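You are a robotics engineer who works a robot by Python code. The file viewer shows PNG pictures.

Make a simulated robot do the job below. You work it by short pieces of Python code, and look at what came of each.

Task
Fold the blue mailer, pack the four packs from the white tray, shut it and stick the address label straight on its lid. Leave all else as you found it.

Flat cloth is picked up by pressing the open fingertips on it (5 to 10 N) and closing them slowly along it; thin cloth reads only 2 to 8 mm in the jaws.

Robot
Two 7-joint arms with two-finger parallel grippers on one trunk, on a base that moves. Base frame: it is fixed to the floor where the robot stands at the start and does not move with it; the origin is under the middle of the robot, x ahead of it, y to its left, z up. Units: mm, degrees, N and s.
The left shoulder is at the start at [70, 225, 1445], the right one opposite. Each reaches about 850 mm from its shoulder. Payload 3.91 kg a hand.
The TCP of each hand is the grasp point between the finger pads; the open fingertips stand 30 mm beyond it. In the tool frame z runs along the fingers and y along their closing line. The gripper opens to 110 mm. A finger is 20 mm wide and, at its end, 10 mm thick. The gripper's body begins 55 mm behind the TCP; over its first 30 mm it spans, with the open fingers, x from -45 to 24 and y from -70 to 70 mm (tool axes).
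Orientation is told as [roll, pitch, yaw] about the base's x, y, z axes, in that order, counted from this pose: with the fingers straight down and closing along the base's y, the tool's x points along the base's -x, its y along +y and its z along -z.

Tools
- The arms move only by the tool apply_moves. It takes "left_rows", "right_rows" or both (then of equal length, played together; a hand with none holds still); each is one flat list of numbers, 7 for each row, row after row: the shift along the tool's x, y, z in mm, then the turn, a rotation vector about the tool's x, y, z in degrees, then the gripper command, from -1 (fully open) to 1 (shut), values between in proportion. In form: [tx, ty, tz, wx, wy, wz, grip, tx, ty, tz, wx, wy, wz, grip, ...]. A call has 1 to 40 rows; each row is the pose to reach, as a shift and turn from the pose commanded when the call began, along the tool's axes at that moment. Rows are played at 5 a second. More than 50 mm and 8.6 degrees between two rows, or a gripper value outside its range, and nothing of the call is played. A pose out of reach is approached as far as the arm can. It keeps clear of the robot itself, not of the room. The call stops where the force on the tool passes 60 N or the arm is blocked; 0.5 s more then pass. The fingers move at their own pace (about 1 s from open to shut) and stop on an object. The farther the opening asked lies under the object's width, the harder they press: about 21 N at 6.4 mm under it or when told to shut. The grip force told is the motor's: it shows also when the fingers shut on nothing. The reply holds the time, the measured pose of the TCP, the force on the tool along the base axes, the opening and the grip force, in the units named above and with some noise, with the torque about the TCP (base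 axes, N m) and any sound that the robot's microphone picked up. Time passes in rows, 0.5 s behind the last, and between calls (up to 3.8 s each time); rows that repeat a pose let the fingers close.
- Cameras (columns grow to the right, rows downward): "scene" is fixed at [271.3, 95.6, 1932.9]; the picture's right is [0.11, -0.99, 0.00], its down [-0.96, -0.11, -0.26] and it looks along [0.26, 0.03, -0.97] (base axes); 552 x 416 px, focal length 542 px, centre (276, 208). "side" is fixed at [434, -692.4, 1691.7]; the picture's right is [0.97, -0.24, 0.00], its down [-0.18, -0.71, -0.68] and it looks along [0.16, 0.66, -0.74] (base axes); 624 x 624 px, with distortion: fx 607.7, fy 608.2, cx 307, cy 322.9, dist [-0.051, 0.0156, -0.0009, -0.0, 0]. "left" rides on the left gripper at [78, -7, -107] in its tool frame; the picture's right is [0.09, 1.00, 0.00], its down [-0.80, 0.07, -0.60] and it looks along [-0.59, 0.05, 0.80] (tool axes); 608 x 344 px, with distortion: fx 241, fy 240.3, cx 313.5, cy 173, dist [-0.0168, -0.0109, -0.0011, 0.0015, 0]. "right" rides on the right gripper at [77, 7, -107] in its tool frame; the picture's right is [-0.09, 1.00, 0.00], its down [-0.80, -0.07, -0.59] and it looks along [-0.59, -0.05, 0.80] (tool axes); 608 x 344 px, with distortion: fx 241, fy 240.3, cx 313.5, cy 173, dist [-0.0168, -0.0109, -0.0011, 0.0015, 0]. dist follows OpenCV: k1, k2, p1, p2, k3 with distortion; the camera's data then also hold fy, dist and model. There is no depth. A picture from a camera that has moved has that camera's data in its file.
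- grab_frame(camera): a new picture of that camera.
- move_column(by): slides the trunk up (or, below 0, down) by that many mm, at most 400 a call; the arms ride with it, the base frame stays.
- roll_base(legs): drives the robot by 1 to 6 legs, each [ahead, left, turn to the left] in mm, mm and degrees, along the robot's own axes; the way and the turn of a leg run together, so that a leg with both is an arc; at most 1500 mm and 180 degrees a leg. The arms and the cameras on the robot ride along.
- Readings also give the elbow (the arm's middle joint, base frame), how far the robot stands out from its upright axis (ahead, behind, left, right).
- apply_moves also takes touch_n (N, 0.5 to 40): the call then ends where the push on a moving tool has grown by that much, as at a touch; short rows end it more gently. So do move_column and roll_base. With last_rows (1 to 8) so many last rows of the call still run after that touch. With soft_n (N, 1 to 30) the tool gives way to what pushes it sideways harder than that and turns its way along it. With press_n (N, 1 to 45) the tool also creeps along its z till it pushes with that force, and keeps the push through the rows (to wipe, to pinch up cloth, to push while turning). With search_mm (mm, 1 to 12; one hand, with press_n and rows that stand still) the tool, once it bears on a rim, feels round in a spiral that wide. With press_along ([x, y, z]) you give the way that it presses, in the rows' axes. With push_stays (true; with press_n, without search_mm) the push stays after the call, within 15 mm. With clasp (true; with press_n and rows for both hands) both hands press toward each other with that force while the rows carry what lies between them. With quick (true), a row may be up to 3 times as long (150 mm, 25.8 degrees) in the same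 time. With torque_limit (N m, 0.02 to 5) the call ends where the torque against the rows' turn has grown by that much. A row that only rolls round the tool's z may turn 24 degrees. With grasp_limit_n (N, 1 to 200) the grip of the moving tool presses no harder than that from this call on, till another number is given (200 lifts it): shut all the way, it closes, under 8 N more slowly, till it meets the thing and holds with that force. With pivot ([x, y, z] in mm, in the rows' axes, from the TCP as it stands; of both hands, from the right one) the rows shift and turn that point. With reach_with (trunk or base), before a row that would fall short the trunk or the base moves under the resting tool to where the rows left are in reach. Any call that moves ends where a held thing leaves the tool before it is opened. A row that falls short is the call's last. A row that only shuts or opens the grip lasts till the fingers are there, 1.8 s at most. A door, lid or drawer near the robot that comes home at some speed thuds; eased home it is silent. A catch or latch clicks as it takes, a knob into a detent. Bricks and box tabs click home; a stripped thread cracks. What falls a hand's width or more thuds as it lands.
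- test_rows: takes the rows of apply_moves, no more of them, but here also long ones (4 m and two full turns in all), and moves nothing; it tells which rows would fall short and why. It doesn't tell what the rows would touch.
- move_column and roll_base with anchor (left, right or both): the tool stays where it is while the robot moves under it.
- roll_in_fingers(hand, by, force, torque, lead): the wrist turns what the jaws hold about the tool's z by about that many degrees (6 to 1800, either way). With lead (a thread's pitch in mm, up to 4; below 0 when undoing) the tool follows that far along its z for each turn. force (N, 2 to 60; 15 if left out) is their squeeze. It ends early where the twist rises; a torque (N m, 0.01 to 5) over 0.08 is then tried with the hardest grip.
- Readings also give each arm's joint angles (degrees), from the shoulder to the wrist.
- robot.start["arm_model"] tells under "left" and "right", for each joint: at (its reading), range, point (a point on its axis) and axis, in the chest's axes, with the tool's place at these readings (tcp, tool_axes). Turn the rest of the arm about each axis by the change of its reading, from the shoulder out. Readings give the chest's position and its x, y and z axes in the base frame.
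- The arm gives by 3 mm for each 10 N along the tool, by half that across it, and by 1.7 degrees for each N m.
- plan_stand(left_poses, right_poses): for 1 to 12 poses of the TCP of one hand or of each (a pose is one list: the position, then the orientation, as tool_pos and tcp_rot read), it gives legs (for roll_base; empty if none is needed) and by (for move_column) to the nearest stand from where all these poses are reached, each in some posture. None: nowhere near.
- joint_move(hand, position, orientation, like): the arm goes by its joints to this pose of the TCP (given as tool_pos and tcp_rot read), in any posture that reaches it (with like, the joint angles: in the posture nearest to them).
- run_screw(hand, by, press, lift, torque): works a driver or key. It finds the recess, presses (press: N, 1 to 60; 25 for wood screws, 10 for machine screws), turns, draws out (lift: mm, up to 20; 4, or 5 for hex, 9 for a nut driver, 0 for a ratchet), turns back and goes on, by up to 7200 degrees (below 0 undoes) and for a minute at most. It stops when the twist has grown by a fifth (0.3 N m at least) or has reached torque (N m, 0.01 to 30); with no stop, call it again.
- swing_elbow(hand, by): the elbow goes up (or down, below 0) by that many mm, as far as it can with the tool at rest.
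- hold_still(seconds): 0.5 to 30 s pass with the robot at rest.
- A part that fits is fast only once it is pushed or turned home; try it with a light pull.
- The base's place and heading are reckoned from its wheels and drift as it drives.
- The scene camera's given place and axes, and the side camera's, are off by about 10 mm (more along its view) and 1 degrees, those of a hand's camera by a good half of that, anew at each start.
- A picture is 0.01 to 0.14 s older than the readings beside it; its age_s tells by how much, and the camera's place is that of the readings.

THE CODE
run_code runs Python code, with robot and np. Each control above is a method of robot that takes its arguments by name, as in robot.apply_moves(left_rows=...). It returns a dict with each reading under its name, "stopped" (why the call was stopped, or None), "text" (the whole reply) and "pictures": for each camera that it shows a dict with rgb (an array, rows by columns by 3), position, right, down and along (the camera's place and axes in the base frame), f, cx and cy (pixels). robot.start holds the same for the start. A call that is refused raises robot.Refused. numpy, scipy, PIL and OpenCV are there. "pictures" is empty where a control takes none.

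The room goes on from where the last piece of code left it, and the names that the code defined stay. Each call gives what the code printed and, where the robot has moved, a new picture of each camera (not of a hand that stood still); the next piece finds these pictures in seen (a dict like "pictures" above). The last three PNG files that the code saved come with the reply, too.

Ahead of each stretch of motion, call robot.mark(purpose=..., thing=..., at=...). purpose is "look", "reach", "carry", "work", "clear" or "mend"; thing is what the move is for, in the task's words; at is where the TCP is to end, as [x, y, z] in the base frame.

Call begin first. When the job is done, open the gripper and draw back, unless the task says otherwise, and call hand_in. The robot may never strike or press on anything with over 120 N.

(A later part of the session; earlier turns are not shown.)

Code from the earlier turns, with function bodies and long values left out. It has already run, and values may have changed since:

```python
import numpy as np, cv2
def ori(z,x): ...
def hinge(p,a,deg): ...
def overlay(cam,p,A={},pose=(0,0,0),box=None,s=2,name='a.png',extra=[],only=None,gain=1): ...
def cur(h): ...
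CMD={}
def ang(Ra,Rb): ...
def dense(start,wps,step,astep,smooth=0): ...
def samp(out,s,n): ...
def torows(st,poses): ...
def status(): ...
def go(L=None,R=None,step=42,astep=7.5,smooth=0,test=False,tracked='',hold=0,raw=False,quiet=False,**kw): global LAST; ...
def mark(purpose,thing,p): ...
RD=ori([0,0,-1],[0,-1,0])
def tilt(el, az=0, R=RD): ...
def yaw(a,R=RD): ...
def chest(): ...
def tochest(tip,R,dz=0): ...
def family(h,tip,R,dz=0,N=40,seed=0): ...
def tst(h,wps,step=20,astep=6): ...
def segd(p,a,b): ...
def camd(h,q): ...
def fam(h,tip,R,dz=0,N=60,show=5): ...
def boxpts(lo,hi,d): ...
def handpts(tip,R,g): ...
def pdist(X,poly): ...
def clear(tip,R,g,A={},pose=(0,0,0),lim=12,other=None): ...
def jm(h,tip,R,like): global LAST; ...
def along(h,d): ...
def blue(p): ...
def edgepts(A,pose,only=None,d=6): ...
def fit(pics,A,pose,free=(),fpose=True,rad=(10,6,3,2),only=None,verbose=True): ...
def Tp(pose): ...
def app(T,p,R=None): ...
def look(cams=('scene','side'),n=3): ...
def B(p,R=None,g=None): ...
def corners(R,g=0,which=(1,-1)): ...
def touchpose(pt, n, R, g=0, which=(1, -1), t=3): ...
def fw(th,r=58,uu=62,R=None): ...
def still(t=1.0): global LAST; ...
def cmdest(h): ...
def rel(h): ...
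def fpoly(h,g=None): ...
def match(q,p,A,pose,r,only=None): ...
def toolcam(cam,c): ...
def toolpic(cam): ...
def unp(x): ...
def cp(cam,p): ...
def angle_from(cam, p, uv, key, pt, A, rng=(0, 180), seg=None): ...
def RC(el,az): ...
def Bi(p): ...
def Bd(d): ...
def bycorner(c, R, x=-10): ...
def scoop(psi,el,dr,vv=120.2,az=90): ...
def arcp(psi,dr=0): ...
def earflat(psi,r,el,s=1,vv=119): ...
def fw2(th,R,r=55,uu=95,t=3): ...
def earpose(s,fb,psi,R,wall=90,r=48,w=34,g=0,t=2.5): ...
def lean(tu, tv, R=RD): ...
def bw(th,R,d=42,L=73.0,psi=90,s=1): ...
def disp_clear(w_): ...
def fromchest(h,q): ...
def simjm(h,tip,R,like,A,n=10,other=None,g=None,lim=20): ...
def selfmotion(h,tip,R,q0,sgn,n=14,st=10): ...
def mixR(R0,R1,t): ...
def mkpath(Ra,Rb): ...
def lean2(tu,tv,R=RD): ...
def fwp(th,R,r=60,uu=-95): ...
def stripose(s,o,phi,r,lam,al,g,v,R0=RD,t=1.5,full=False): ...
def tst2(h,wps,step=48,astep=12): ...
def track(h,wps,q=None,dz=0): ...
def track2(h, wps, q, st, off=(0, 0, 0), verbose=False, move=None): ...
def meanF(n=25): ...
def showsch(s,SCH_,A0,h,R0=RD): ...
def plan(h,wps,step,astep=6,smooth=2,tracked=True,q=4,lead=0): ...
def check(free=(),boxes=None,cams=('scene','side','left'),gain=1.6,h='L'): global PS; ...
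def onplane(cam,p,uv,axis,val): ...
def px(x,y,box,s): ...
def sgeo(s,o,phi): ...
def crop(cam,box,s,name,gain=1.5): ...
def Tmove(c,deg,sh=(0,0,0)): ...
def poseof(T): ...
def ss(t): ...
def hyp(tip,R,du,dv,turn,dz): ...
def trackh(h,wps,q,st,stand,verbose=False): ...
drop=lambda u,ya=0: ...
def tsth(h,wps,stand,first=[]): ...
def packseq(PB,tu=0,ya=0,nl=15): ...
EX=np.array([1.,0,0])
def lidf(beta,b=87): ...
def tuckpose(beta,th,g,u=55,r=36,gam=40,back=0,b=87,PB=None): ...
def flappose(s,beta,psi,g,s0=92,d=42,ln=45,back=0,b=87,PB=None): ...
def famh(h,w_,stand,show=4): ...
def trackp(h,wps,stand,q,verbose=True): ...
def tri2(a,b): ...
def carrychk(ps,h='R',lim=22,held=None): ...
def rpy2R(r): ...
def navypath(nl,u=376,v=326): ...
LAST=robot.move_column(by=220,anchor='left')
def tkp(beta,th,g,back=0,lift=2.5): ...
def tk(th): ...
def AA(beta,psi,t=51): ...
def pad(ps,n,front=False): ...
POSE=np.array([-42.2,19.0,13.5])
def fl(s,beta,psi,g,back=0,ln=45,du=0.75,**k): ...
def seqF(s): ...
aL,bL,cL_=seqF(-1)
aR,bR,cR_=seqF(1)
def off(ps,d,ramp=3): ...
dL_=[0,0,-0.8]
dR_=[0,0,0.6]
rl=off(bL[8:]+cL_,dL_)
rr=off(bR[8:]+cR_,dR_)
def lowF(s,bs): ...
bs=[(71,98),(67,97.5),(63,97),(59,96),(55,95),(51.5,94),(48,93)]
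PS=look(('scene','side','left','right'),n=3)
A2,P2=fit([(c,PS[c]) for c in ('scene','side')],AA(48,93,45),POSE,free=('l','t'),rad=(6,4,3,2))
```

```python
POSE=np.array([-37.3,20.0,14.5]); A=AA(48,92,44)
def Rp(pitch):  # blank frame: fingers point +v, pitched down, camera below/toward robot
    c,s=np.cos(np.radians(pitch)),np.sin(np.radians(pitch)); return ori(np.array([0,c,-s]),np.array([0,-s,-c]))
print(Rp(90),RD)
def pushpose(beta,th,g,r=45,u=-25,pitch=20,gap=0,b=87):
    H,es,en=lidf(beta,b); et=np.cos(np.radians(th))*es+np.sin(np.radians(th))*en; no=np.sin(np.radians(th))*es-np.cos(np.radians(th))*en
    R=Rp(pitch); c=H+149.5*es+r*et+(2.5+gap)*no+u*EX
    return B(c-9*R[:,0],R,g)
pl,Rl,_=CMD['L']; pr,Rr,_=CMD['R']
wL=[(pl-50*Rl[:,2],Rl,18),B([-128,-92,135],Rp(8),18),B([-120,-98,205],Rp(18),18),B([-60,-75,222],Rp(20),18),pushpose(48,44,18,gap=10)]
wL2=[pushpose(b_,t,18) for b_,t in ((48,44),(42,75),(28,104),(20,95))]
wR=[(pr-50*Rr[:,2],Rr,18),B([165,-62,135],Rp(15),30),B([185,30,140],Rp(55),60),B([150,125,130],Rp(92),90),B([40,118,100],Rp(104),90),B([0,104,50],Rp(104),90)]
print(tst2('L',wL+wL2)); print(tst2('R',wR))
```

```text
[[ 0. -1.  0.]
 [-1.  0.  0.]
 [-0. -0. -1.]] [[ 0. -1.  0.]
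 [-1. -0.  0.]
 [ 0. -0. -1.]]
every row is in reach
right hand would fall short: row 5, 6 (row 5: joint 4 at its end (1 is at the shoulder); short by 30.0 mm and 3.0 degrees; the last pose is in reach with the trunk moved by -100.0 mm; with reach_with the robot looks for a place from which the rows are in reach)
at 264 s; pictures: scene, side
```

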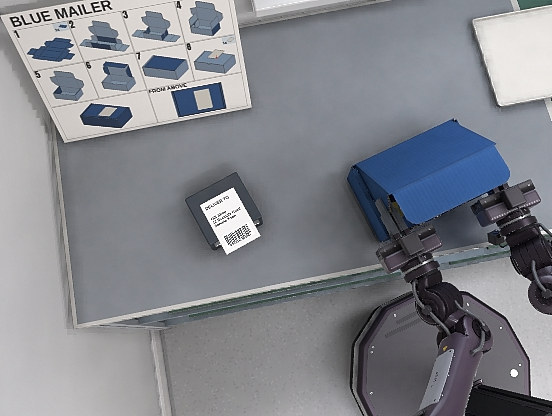

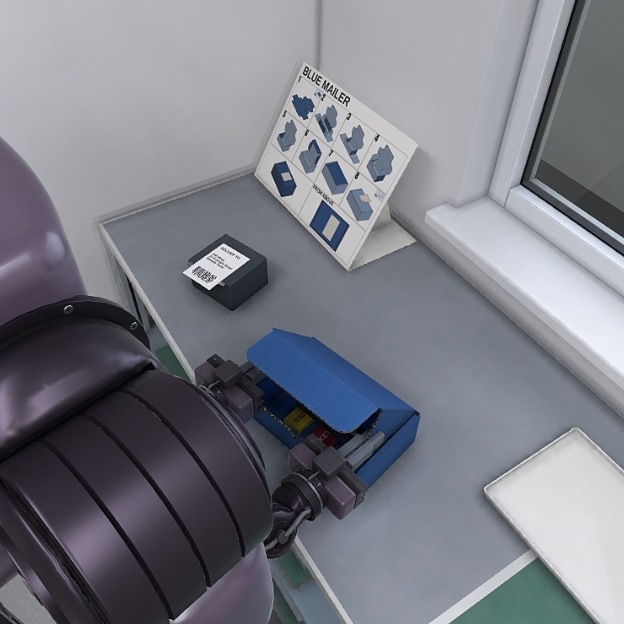

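```python
def up(ws,dz): return [(p+np.array([0,0,dz]),R,g) for p,R,g in ws]
for dz in (80,100,120):
    print(dz)
    print(' L',tst2('L',wL[:3]+up(wL[3:]+wL2,dz)))
    print(' R',tst2('R',wR[:3]+up([B([150,125,60],Rp(92),90),B([0,106,50],Rp(102),90)],dz)))
az=19; zl=np.array([-np.sin(np.radians(az)),np.cos(np.radians(az)),0]); xl=np.array([np.cos(np.radians(az)),np.sin(np.radians(az)),0])
for sx in (1,-1):
  for dz in (0,-100):
    print('label cam side',sx,'dz',dz)
    try: fam('L',np.array([-423,-32,75-dz]),ori(zl,sx*xl))
    except Exception as e: print(e)
```

```text
80
 L every row is in reach
 R right hand would fall short: row 5 (row 5: the arm is stretched; short by 9.0 mm and 1.0 degrees; the last pose is in reach with the trunk moved by -50.0 mm; with reach_with the robot looks for a place from which the rows are in reach)
100
 L every row is in reach
 R every row is in reach
120
 L left hand would fall short: row 4 (row 4: the arm would meet the robot's body; short by 18.0 mm and 0.0 degrees; another posture of the arm reaches the last pose; with reach_with the robot looks for a place from which the rows are in reach)
 R every row is in reach
label cam side 1 dz 0
L [-423  -32   75] z [-0.33  0.95  0.  ] x [0.95 0.33 0.  ] 0
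      [ 24   5 145  10 -63 -52 -11] elbow [ 171.  264. -279.] j5 [ 263.  306. -546.] 105
      [  5   7  37  35 -45  39  60] elbow [ 107.  272. -294.] j5 [ 245.  387. -517.] 175
      [  0   8  21  43 -25  44  80] elbow [  83.  276. -296.] j5 [ 250.  373. -506.] 161
      [ -3  14  -1  46   7  46 109] elbow [  72.  298. -292.] j5 [ 253.  347. -507.] 141
      [  21   19 -142    4   63  -46 -144] elbow [ 153.  313. -274.] j5 [ 250.  407. -525.] 182
label cam side 1 dz -100
L [-423  -32  175] z [-0.33  0.95  0.  ] x [0.95 0.33 0.  ] 0
      [ -8  -6  40  76 -39  19  75] elbow [  42.  206. -299.] j5 [ 233.  369. -434.] 176
      [-12  -1  30  77 -28  23  84] elbow [  20.  231. -297.] j5 [ 235.  366. -428.] 171
      [-16   6  18  79 -14  26  95] elbow [   3.  266. -291.] j5 [ 237.  360. -425.] 164
      [-17  25  -8  78  20  25 121] elbow [   3.  349. -267.] j5 [ 238.  347. -430.] 153
      [  8  48 -70  69  65   0 157] elbow [ 103.  436. -212.] j5 [ 230.  362. -457.] 166
label cam side -1 dz 0
L [-423  -32   75] z [-0.33  0.95  0.  ] x [-0.95 -0.33 -0.  ] 0
      [ 24   5 145  10 -63 -52 168] elbow [ 171.  264. -279.] j5 [ 263.  306. -546.] 187
      [ -3  11   9  46  -7  46 -84] elbow [  72.  287. -294.] j5 [ 252.  358. -504.] 164
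      [  1  18 -21  40  34  42 -46] elbow [  89.  314. -286.] j5 [ 251.  329. -521.] 184
      [ 11  17 -48  20  60  33 -17] elbow [ 136.  300. -282.] j5 [ 244.  325. -546.] 187
      [  22   20 -145    7   64  -49   36] elbow [ 159.  319. -270.] j5 [ 252.  410. -524.] 122
label cam side -1 dz -100
L [-423  -32  175] z [-0.33  0.95  0.  ] x [-0.95 -0.33 -0.  ] 0
      [  -7   -7   41   75  -40   19 -106] elbow [  44.  204. -299.] j5 [ 233.  369. -434.] 168
      [-18  16   4  79   5  27 -71] elbow [  -4.  312. -280.] j5 [ 238.  352. -426.] 178
      [-13  34 -24  76  37  20 -46] elbow [  25.  388. -250.] j5 [ 235.  345. -439.] 181
      [  3  46 -60  70  60   5 -27] elbow [  86.  431. -219.] j5 [ 230.  357. -455.] 170
      [ 24  49 -98  65  75 -13 -14] elbow [ 149.  439. -195.] j5 [ 230.  379. -462.] 153
at 264 s; pictures: scene, side
```

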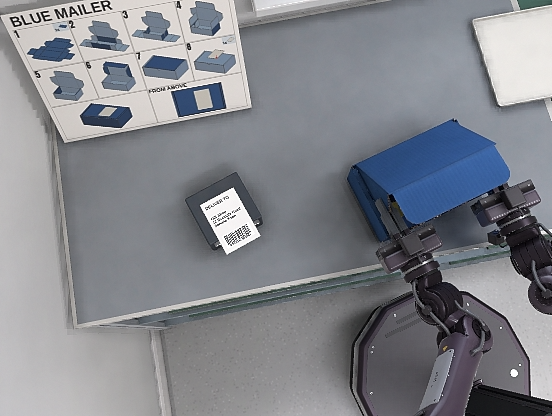

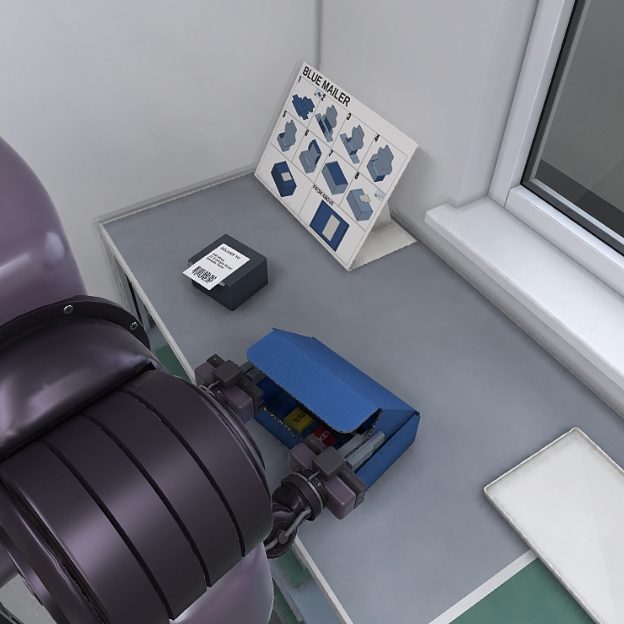

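```python
bstop=B([20,104,56],Rp(98),84)
for dz in (50,65,80):
    print(dz,tst2('R',wR[:3]+up([B([150,125,70],Rp(88),84),bstop],dz)))
print(clear(*bstop,AA(48,92,44),POSE,lim=30),clear(*bstop,AA(55,92,44),POSE,lim=30))
DZ=80
def pushpose(beta,th,g,r=45,u=-5,pitch=22,gap=0,b=87):
    H,es,en=lidf(beta,b); et=np.cos(np.radians(th))*es+np.sin(np.radians(th))*en; no=np.sin(np.radians(th))*es-np.cos(np.radians(th))*en
    R=Rp(pitch); c=H+149.5*es+r*et+(2.5+gap)*no+u*EX
    return B(c-9*R[:,0],R,g)
hov=pushpose(48,44,18,gap=16)
wL=[(pl-46*Rl[:,2],Rl,18),B([-132,-88,140],Rp(8),18),B([-124,-88,215],Rp(16),18)]+up([hov],DZ)
wR=[(pr-46*Rr[:,2],Rr,18),B([160,-66,140],Rp(15),30),B([190,10,150],Rp(50),60),B([165,112,150],Rp(86),84)]+up([B([20,112,56],Rp(98),84)],DZ)
dL=dense((*CMD['L'][:2],18),wL,36,7.8,2); dR=dense((*CMD['R'][:2],18),wR,40,7.8,2)
n=int(np.ceil(max(dL[1][-1],dR[1][-1]))); print(dL[1][-1],dR[1][-1])
psR=samp(*dR,n); psL=samp(*dL,int(np.ceil(dL[1][-1]))+3); psL=pad(psL,n)
for a,b_ in zip(psL,psR): print(np.round(Bi(a[0])),clear(*a,AA(49,91,44),POSE,lim=16,other=b_),np.round(Bi(b_[0])),clear(*b_,AA(49,91,44),POSE,lim=16))
go(L=psL,R=psR,raw=True,tracked='LR',test=True);
print(tst2('L',wL+up([pushpose(b_,t,18) for b_,t in ((48,44),(42,75),(28,104),(20,95))],DZ)))
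```

```text
50 every row is in reach
65 every row is in reach
80 every row is in reach
{'fp-b': 13.6, 'fp-l': 15.1, 'fm-b': 13.6, 'fm-l': 15.1} {'fp-b': 13.6, 'fp-l': 15.1, 'fm-b': 13.6, 'fm-l': 15.1, 'cam-l': 17.3}
8.79279429578444 15.52007701286477
[-112.  -39.  118.] {'fp-dL': 12.0, 'fm-dL': 5.6, 'hands': 61.0} [101. -52. 120.] {'fm-dR': 4.6}
[-115.  -64.  122.] {'fm-dL': 15.4, 'hands': 98.0} [130. -63. 130.] {'fp-dR': 14.8}
[-128.  -82.  135.] {'hands': 148.0} [161. -64. 140.] {}
[-130.  -88.  157.] {'hands': 158.0} [167. -47. 142.] {}
[-128.  -88.  182.] {'fm-t': 11.2, 'hands': 161.0} [174. -31. 145.] {}
[-125.  -88.  207.] {'fm-t': 11.4, 'hands': 166.0} [180. -15. 147.] {'body-t': 11.3}
[-110.  -85.  225.] {'hands': 162.0} [187.   2. 149.] {'body-t': 12.7}
[-89. -80. 240.] {'hands': 152.0} [187.  21. 150.] {}
[-68. -74. 254.] {'hands': 148.0} [182.  42. 150.] {}
[-47. -69. 269.] {'hands': 145.0} [177.  64. 150.] {}
[-26. -64. 283.] {'hands': 139.0} [172.  85. 150.] {}
[ -5. -59. 298.] {'hands': 136.0} [166. 107. 150.] {}
[ -5. -59. 298.] {'hands': 117.0} [136. 112. 147.] {}
[ -5. -59. 298.] {'hands': 95.0} [ 97. 112. 143.] {}
[ -5. -59. 298.] {'hands': 88.0} [ 59. 112. 140.] {}
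[ -5. -59. 298.] {'hands': 95.0} [ 20. 112. 136.] {}
rows 16 every row is in reach
every row is in reach
at 264 s; pictures: scene, side
```

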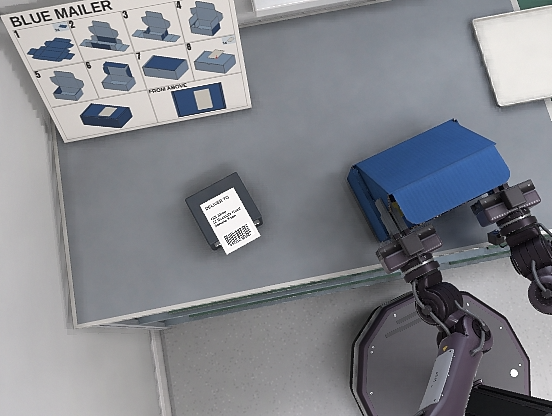

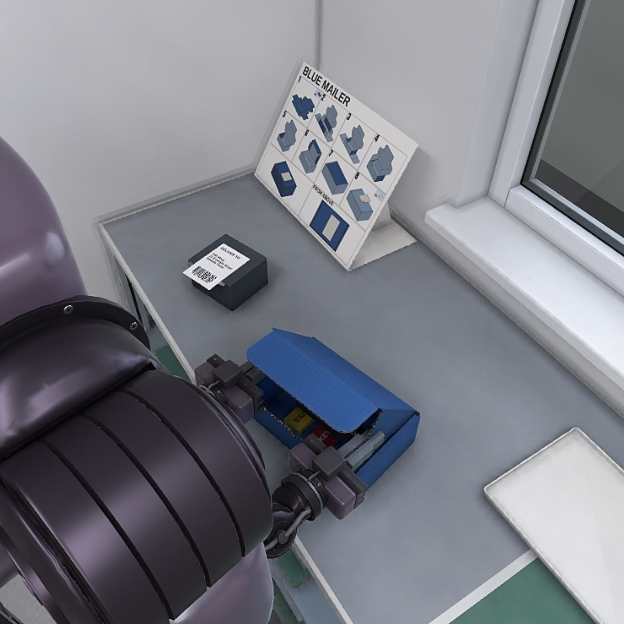

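```python
mark('clear','mailer dust flaps',pl-46*Rl[:,2])
go(L=[(pl,Rl,20)]*3,R=[(pr,Rr,20)]*3,raw=True,tracked='LR')
PS=look(('scene','side','left','right'),n=3)
A2,P2=fit([(c,PS[c]) for c in ('scene','side')],AA(49,91,44),POSE,free=('l','t'),rad=(8,6,4,3,2))
overlay('scene',PS['scene'],A2,P2,box=(320,90,552,300),s=4.6,name='a.png',gain=1.3,extra=fpoly('R')+fpoly('L'))
overlay('side',PS['side'],A2,P2,box=(190,290,450,530),s=4,name='b.png',gain=1.5,extra=fpoly('R')+fpoly('L'))
```

```text
L tip [-141.2  -20.8  117.9] z [-0.27  0.96 -0.05] x [ 0.04 -0.05 -1.  ] F [ 0.   0.1 -0.5] M [-0.02  0.01  0.03] open 20.6 gf 0.3 q [  0  15 -68  65  69   7  40]
R tip [ 67.4  35.3 117.7] z [-0.2   0.98 -0.05] x [-0.02 -0.06 -1.  ] F [-0.4 -0.4  0.1] M [ 0.01 -0.03  0.02] open 20.7 gf 0.0 q [ -4  11 -61  64  67  11  37]
t 266.0 stopped: None ['left_mean force: [0.22, -0.02, 0.88]', 'right_mean force: [-0.19, 0.04, 0.34]', "left joints allow a turn about the tool's z of: [220.0, -170.0]", "right joints allow a turn about the tool's z of: [170.0, -220.0]"]
pose [-32.25  22.54  15.49] {'l': 41.0, 't': 56.2} n [507, 457] med 1.13
at 266 s; pictures: scene, right, left, side, a.png, b.png
```

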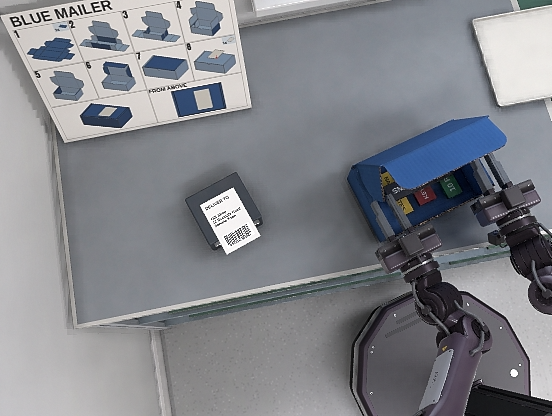

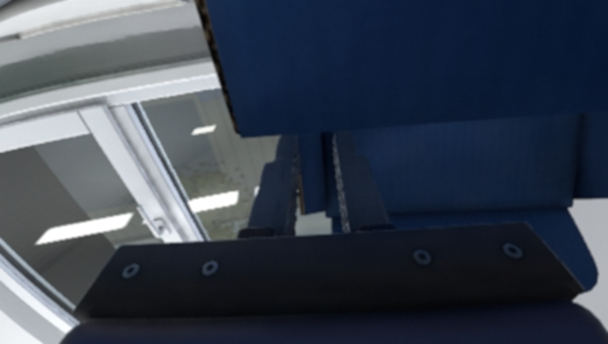

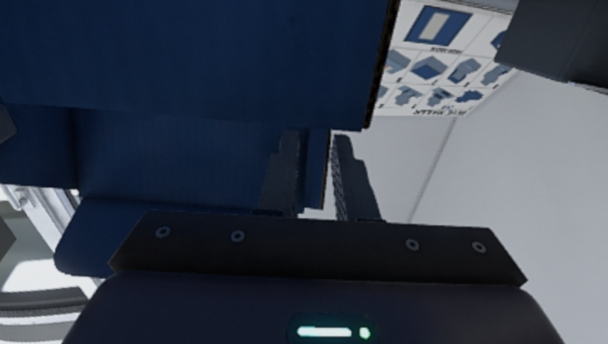

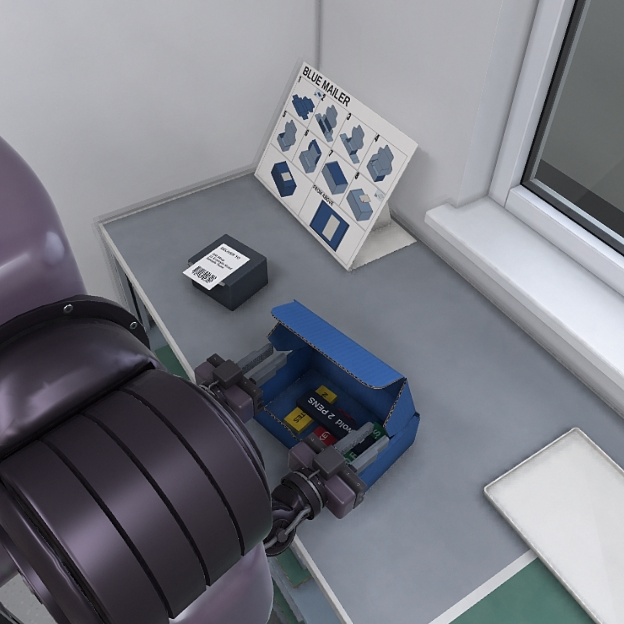

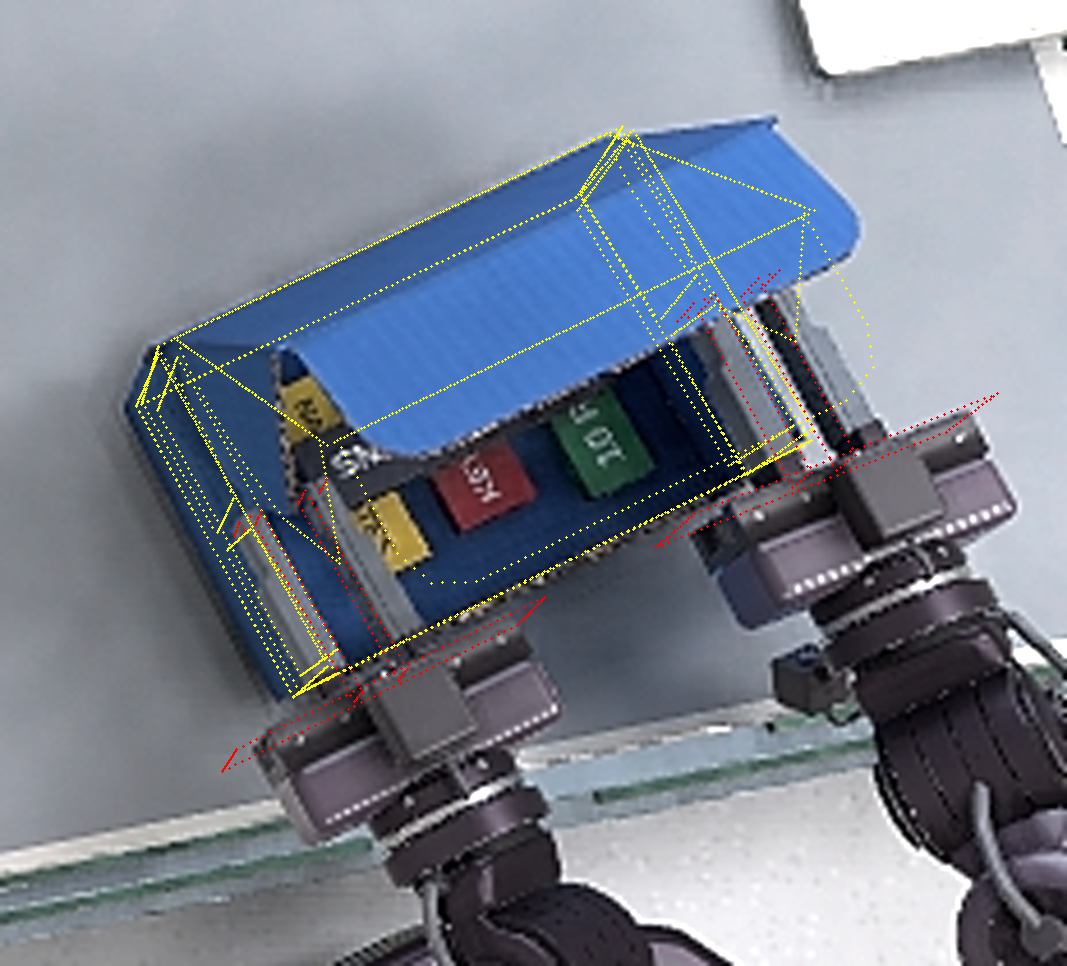

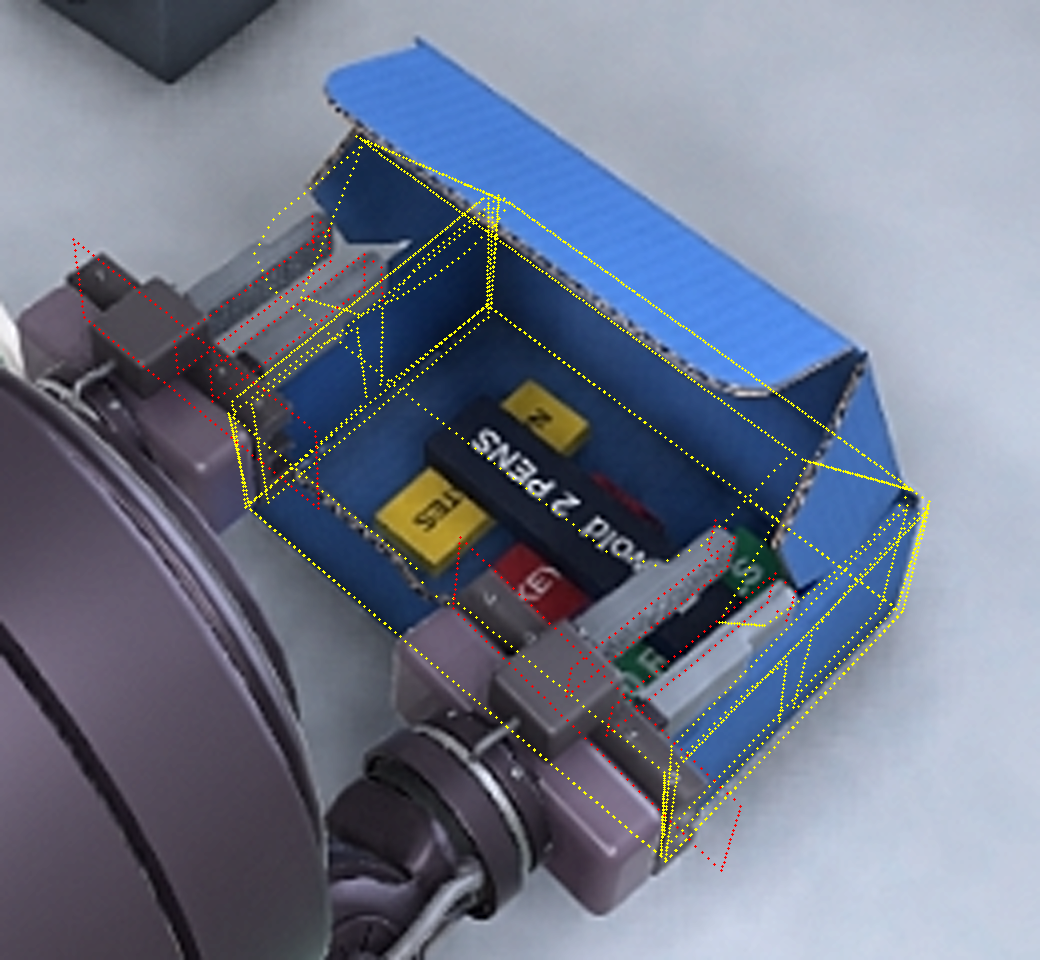

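```python
A2,P2=fit([(c,PS[c]) for c in ('scene','side')],AA(68,88,45),POSE,free=('l','t','dL','dR'),rad=(8,6,4,3,2))
overlay('scene',PS['scene'],A2,P2,box=(330,95,530,270),s=5.6,name='a.png',gain=1.5)
overlay('side',PS['side'],A2,P2,box=(230,290,440,480),s=5.4,name='b.png',gain=1.7)
crop('side',(230,290,440,480),5.4,'c.png',1.9)
```

```text
pose [-35.81  21.47  14.84] {'l': 23.9, 't': 48.4, 'dL': 78.8, 'dR': 86.0} n [585, 485] med 0.67
at 266 s; pictures: a.png, b.png, c.png
```

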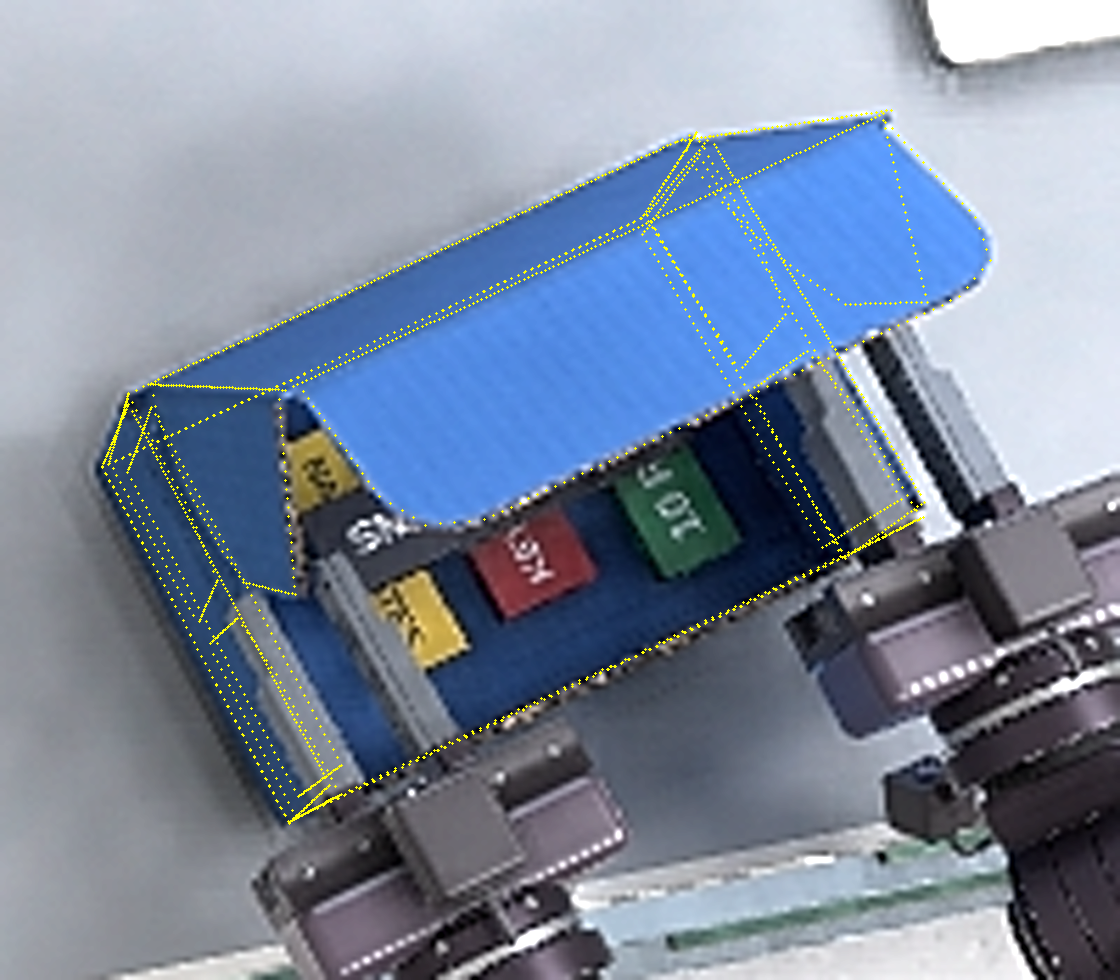

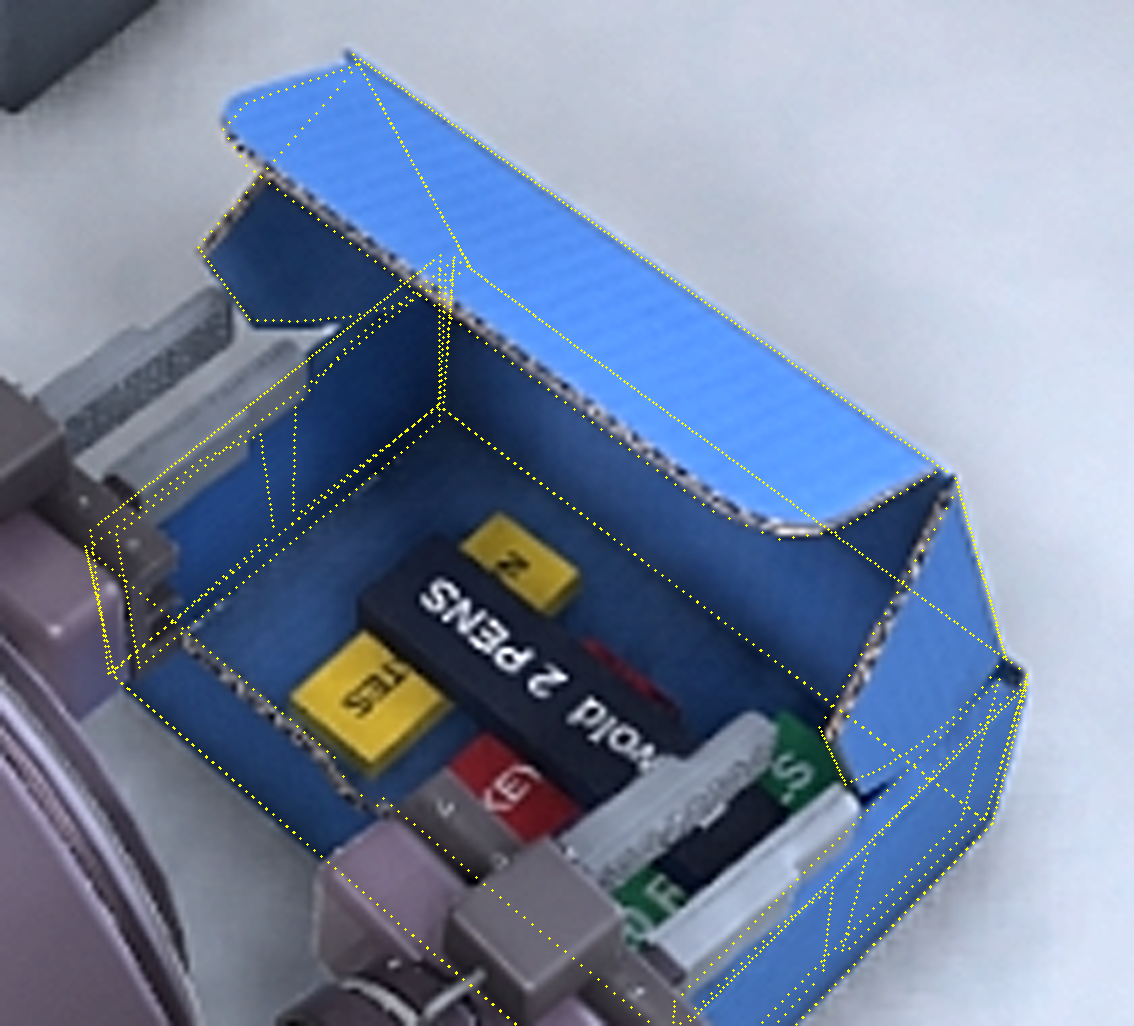

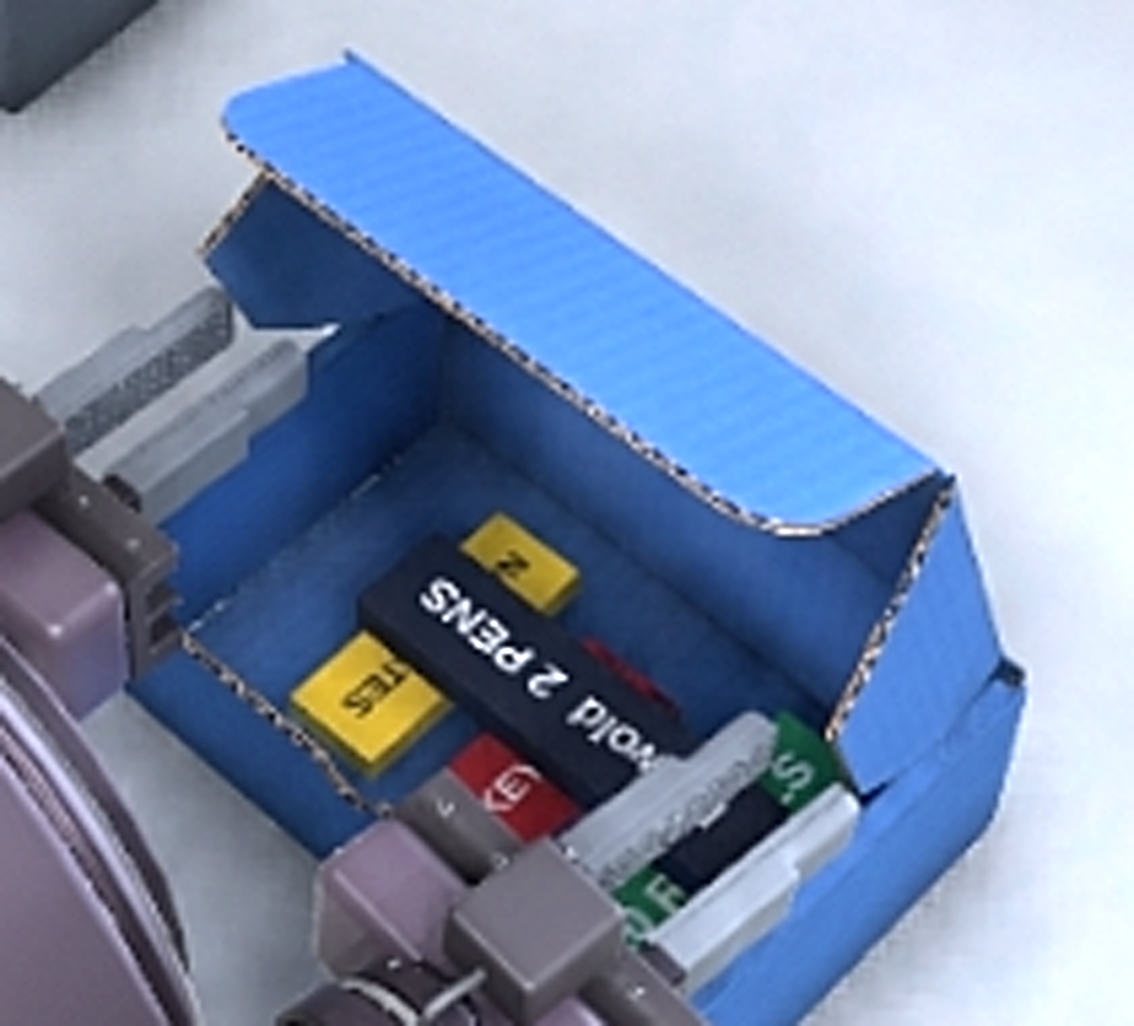

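```python
POSE=np.array([-36.5,20.0,14.7]); A=AA(69.5,83,46); A['dL']=79; A['dR']=85
def pushpose(beta,th,g,r=45,u=15,pitch=None,gap=0,b=87,PB=None):
    if pitch is None: pitch=np.interp(beta,[28,69],[13,28])
    H,es,en=lidf(beta,b); et=np.cos(np.radians(th))*es+np.sin(np.radians(th))*en; no=np.sin(np.radians(th))*es-np.cos(np.radians(th))*en
    R=Rp(pitch); c=H+149.5*es+r*et+(2.5+gap)*no+u*EX
    return (*app(Tp(POSE if PB is None else PB),c-9*R[:,0],R),g)
bstop=B([35,98,62],Rp(94),84)
hov=pushpose(69.5,46,20,gap=14)
wL=[(pl-30*Rl[:,2],Rl,20),B([-85,-70,185],Rp(12),20),B([-40,-66,268],Rp(24),20),hov]
wR=[(pr-28*Rr[:,2],Rr,20),B([170,-40,128],Rp(12),20),B([200,30,130],Rp(50),60),B([185,112,105],Rp(90),84)]
dL=dense((*cur('L'),20),wL,36,7.8,2); dR=dense((*cur('R'),20),wR,40,7.8,2)
n=int(np.ceil(max(dL[1][-1],dR[1][-1]))); print(dL[1][-1],dR[1][-1])
psR=samp(*dR,n); psL=samp(*dL,n)
psR=[(p,R,20 if i<3 else 84) for i,(p,R,g) in enumerate(psR)]
for a,b_ in zip(psL,psR): print(np.round(Bi(a[0])),clear(*a,A,POSE,lim=18,other=b_),np.round(Bi(b_[0])),clear(*b_,A,POSE,lim=18))
go(L=psL,R=psR,raw=True,test=True);
path=((69.5,46),(60,52),(44,62),(36,84),(29,101),(20,95))
print(tst2('L',wL+[pushpose(b_,t,20) for b_,t in path])); print(tst2('R',wR+[B([140,112,75],Rp(94),84),B([35,108,62],Rp(94),84),bstop]))
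for b_,t in path[2:]: print(b_,clear(*bstop,AA(b_,90,t),POSE,lim=30,other=pushpose(b_,t,20)),clear(*pushpose(b_,t,20),AA(b_,90,t),POSE,lim=22))
```

```text
8.17745805616025 12.504123809345963
[-113.  -35.  118.] {'hands': 72.0} [110. -42. 120.] {}
[-107.  -48.  132.] {'hands': 109.0} [147. -41. 125.] {}
[-99. -56. 150.] {'hands': 130.0} [172. -35. 128.] {}
[-92. -63. 169.] {'hands': 129.0} [178. -21. 129.] {'fp-dR': 10.5}
[-83. -70. 188.] {'hands': 128.0} [184.  -7. 129.] {'fp-dR': 10.4}
[-73. -69. 207.] {'hands': 126.0} [190.   7. 129.] {'fp-dR': 16.1}
[-63. -68. 225.] {'hands': 129.0} [196.  21. 130.] {}
[-53. -67. 244.] {'hands': 136.0} [199.  35. 128.] {}
[-43. -66. 263.] {'hands': 135.0} [196.  50. 124.] {'body-l': 16.6, 'body-dR': 14.7}
[-29. -53. 266.] {'hands': 133.0} [193.  66. 119.] {'body-l': 13.5, 'body-t': 18.0, 'body-dR': 11.0}
[-14. -36. 263.] {'fp-t': 8.9, 'fm-t': 8.9, 'hands': 126.0} [191.  81. 114.] {'body-l': 10.6, 'body-t': 15.2, 'body-dR': 10.3}
[  0. -19. 261.] {'fp-t': 10.9, 'fm-t': 10.9, 'hands': 118.0} [188.  97. 110.] {}
[ 15.  -2. 258.] {'fp-t': 15.2, 'fm-t': 15.2, 'hands': 117.0} [185. 112. 105.] {}
rows 13 every row is in reach
left hand would fall short: row 8, 9, 10 (row 8: the arm would meet the other arm; short by 5.0 mm and 0.0 degrees; the last pose is in reach with the trunk moved by -100.0 mm; with reach_with the robot looks for a place from which the rows are in reach)
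every row is in reach
44 {'fp-b': 7.3, 'fp-l': 7.5, 'fm-b': 7.3, 'fm-l': 7.5, 'fm-ebR': 27.9, 'fm-dR': 20.6, 'fm-rR': 27.0, 'fm-iR': 27.0, 'cam-l': 30.0, 'hands': 75.0} {'fp-t': 1.9, 'fm-t': 1.9}
36 {'fp-b': 7.3, 'fp-l': 7.5, 'fm-b': 7.3, 'fm-l': 7.5, 'fm-ebR': 27.9, 'fm-dR': 20.8, 'fm-rR': 27.0, 'fm-iR': 27.0, 'hands': 86.0} {'fp-t': 2.5, 'fm-t': 2.5}
29 {'fp-b': 7.3, 'fp-l': 7.5, 'fm-b': 7.3, 'fm-l': 7.5, 'fm-ebR': 27.9, 'fm-dR': 21.0, 'fm-rR': 27.0, 'fm-iR': 27.0, 'hands': 95.0} {'fp-t': 3.0, 'fm-t': 3.0}
20 {'fp-b': 7.3, 'fp-l': 7.5, 'fm-b': 7.3, 'fm-l': 7.5, 'fm-ebR': 27.9, 'fm-dR': 21.2, 'fm-rR': 27.0, 'fm-iR': 27.0, 'hands': 115.0} {'fp-f': 10.0, 'fp-t': 3.0, 'fm-f': 8.6, 'fm-t': 3.0}
at 266 s; pictures: scene, side
```

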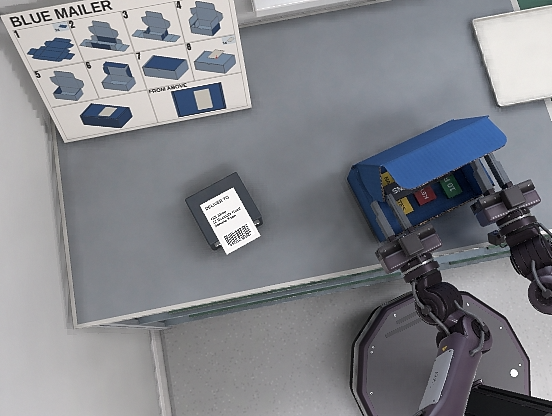

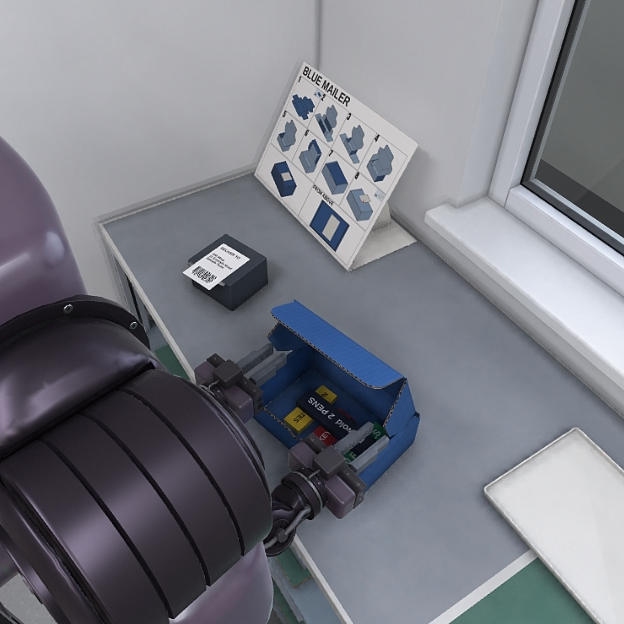

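```python
wL=[(pl-30*Rl[:,2],Rl,20),B([-85,-70,190],Rp(12),20),B([-40,-64,276],Rp(24),20),hov]
wR=[(pr-28*Rr[:,2],Rr,20),B([180,-40,128],Rp(12),20),B([212,30,130],Rp(50),60),B([198,116,105],Rp(90),84)]
dL=dense((*cur('L'),20),wL,36,7.8,2); dR=dense((*cur('R'),20),wR,40,7.8,2)
n=int(np.ceil(max(dL[1][-1],dR[1][-1])))
psR=samp(*dR,n); psL=samp(*dL,n)
psR=[(p,R,20 if i<4 else 84) for i,(p,R,g) in enumerate(psR)]
print([clear(*a,A,POSE,lim=12) for a in psL],[clear(*a,A,POSE,lim=12) for a in psR])
mark('reach','mailer tuck flap',hov[0])
go(L=psL,R=psR,raw=True)
PS=look(('scene','side','left','right'),n=3)
A2,P2=fit([(c,PS[c]) for c in ('scene','side')],A,POSE,free=('l','t','dL','dR'),rad=(6,4,3,2))
overlay('scene',PS['scene'],A2,P2,box=(330,75,552,270),s=5,name='a.png',gain=1.5,extra=fpoly('L'))
overlay('left',PS['left'],A2,P2,box=(60,0,560,260),s=2.3,name='b.png',gain=1.7,extra=fpoly('L'))
overlay('right',PS['right'],A2,P2,box=(0,0,500,300),s=2.3,name='c.png',gain=1.7,extra=fpoly('R'))
```

```text
[{}, {}, {}, {}, {}, {}, {}, {}, {}, {}, {}, {}, {}] [{}, {}, {}, {}, {}, {}, {}, {}, {}, {}, {}, {}, {}]
L tip [-24.9  21.5 258.7] z [-0.22  0.86 -0.47] x [ 0.13 -0.45 -0.88] F [-0.6  0.3  0.5] M [ 0.01 -0.02 -0.03] open 20.5 gf 0.0 q [ -3   5 -62 104  66 -31  -9]
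R tip [125.2 182.3 104.8] z [-0.  0. -1.] x [ 0.25 -0.97 -0.  ] F [0.2 0.2 0.2] M [-0.02 -0.    0.03] open 84.4 gf 0.0 q [ 38   9 -12  44 -57 -72  61]
t 269.8 stopped: None ["left joints allow a turn about the tool's z of: [180.0, -90.0]", "right joints allow a turn about the tool's z of: [240.0, -320.0]"]
pose [-39.14  21.23  14.91] {'l': 24.0, 't': 46.4, 'dL': 82.1, 'dR': 82.6} n [562, 241] med 0.49
at 270 s; pictures: scene, right, left, side, a.png, b.png, c.png
```

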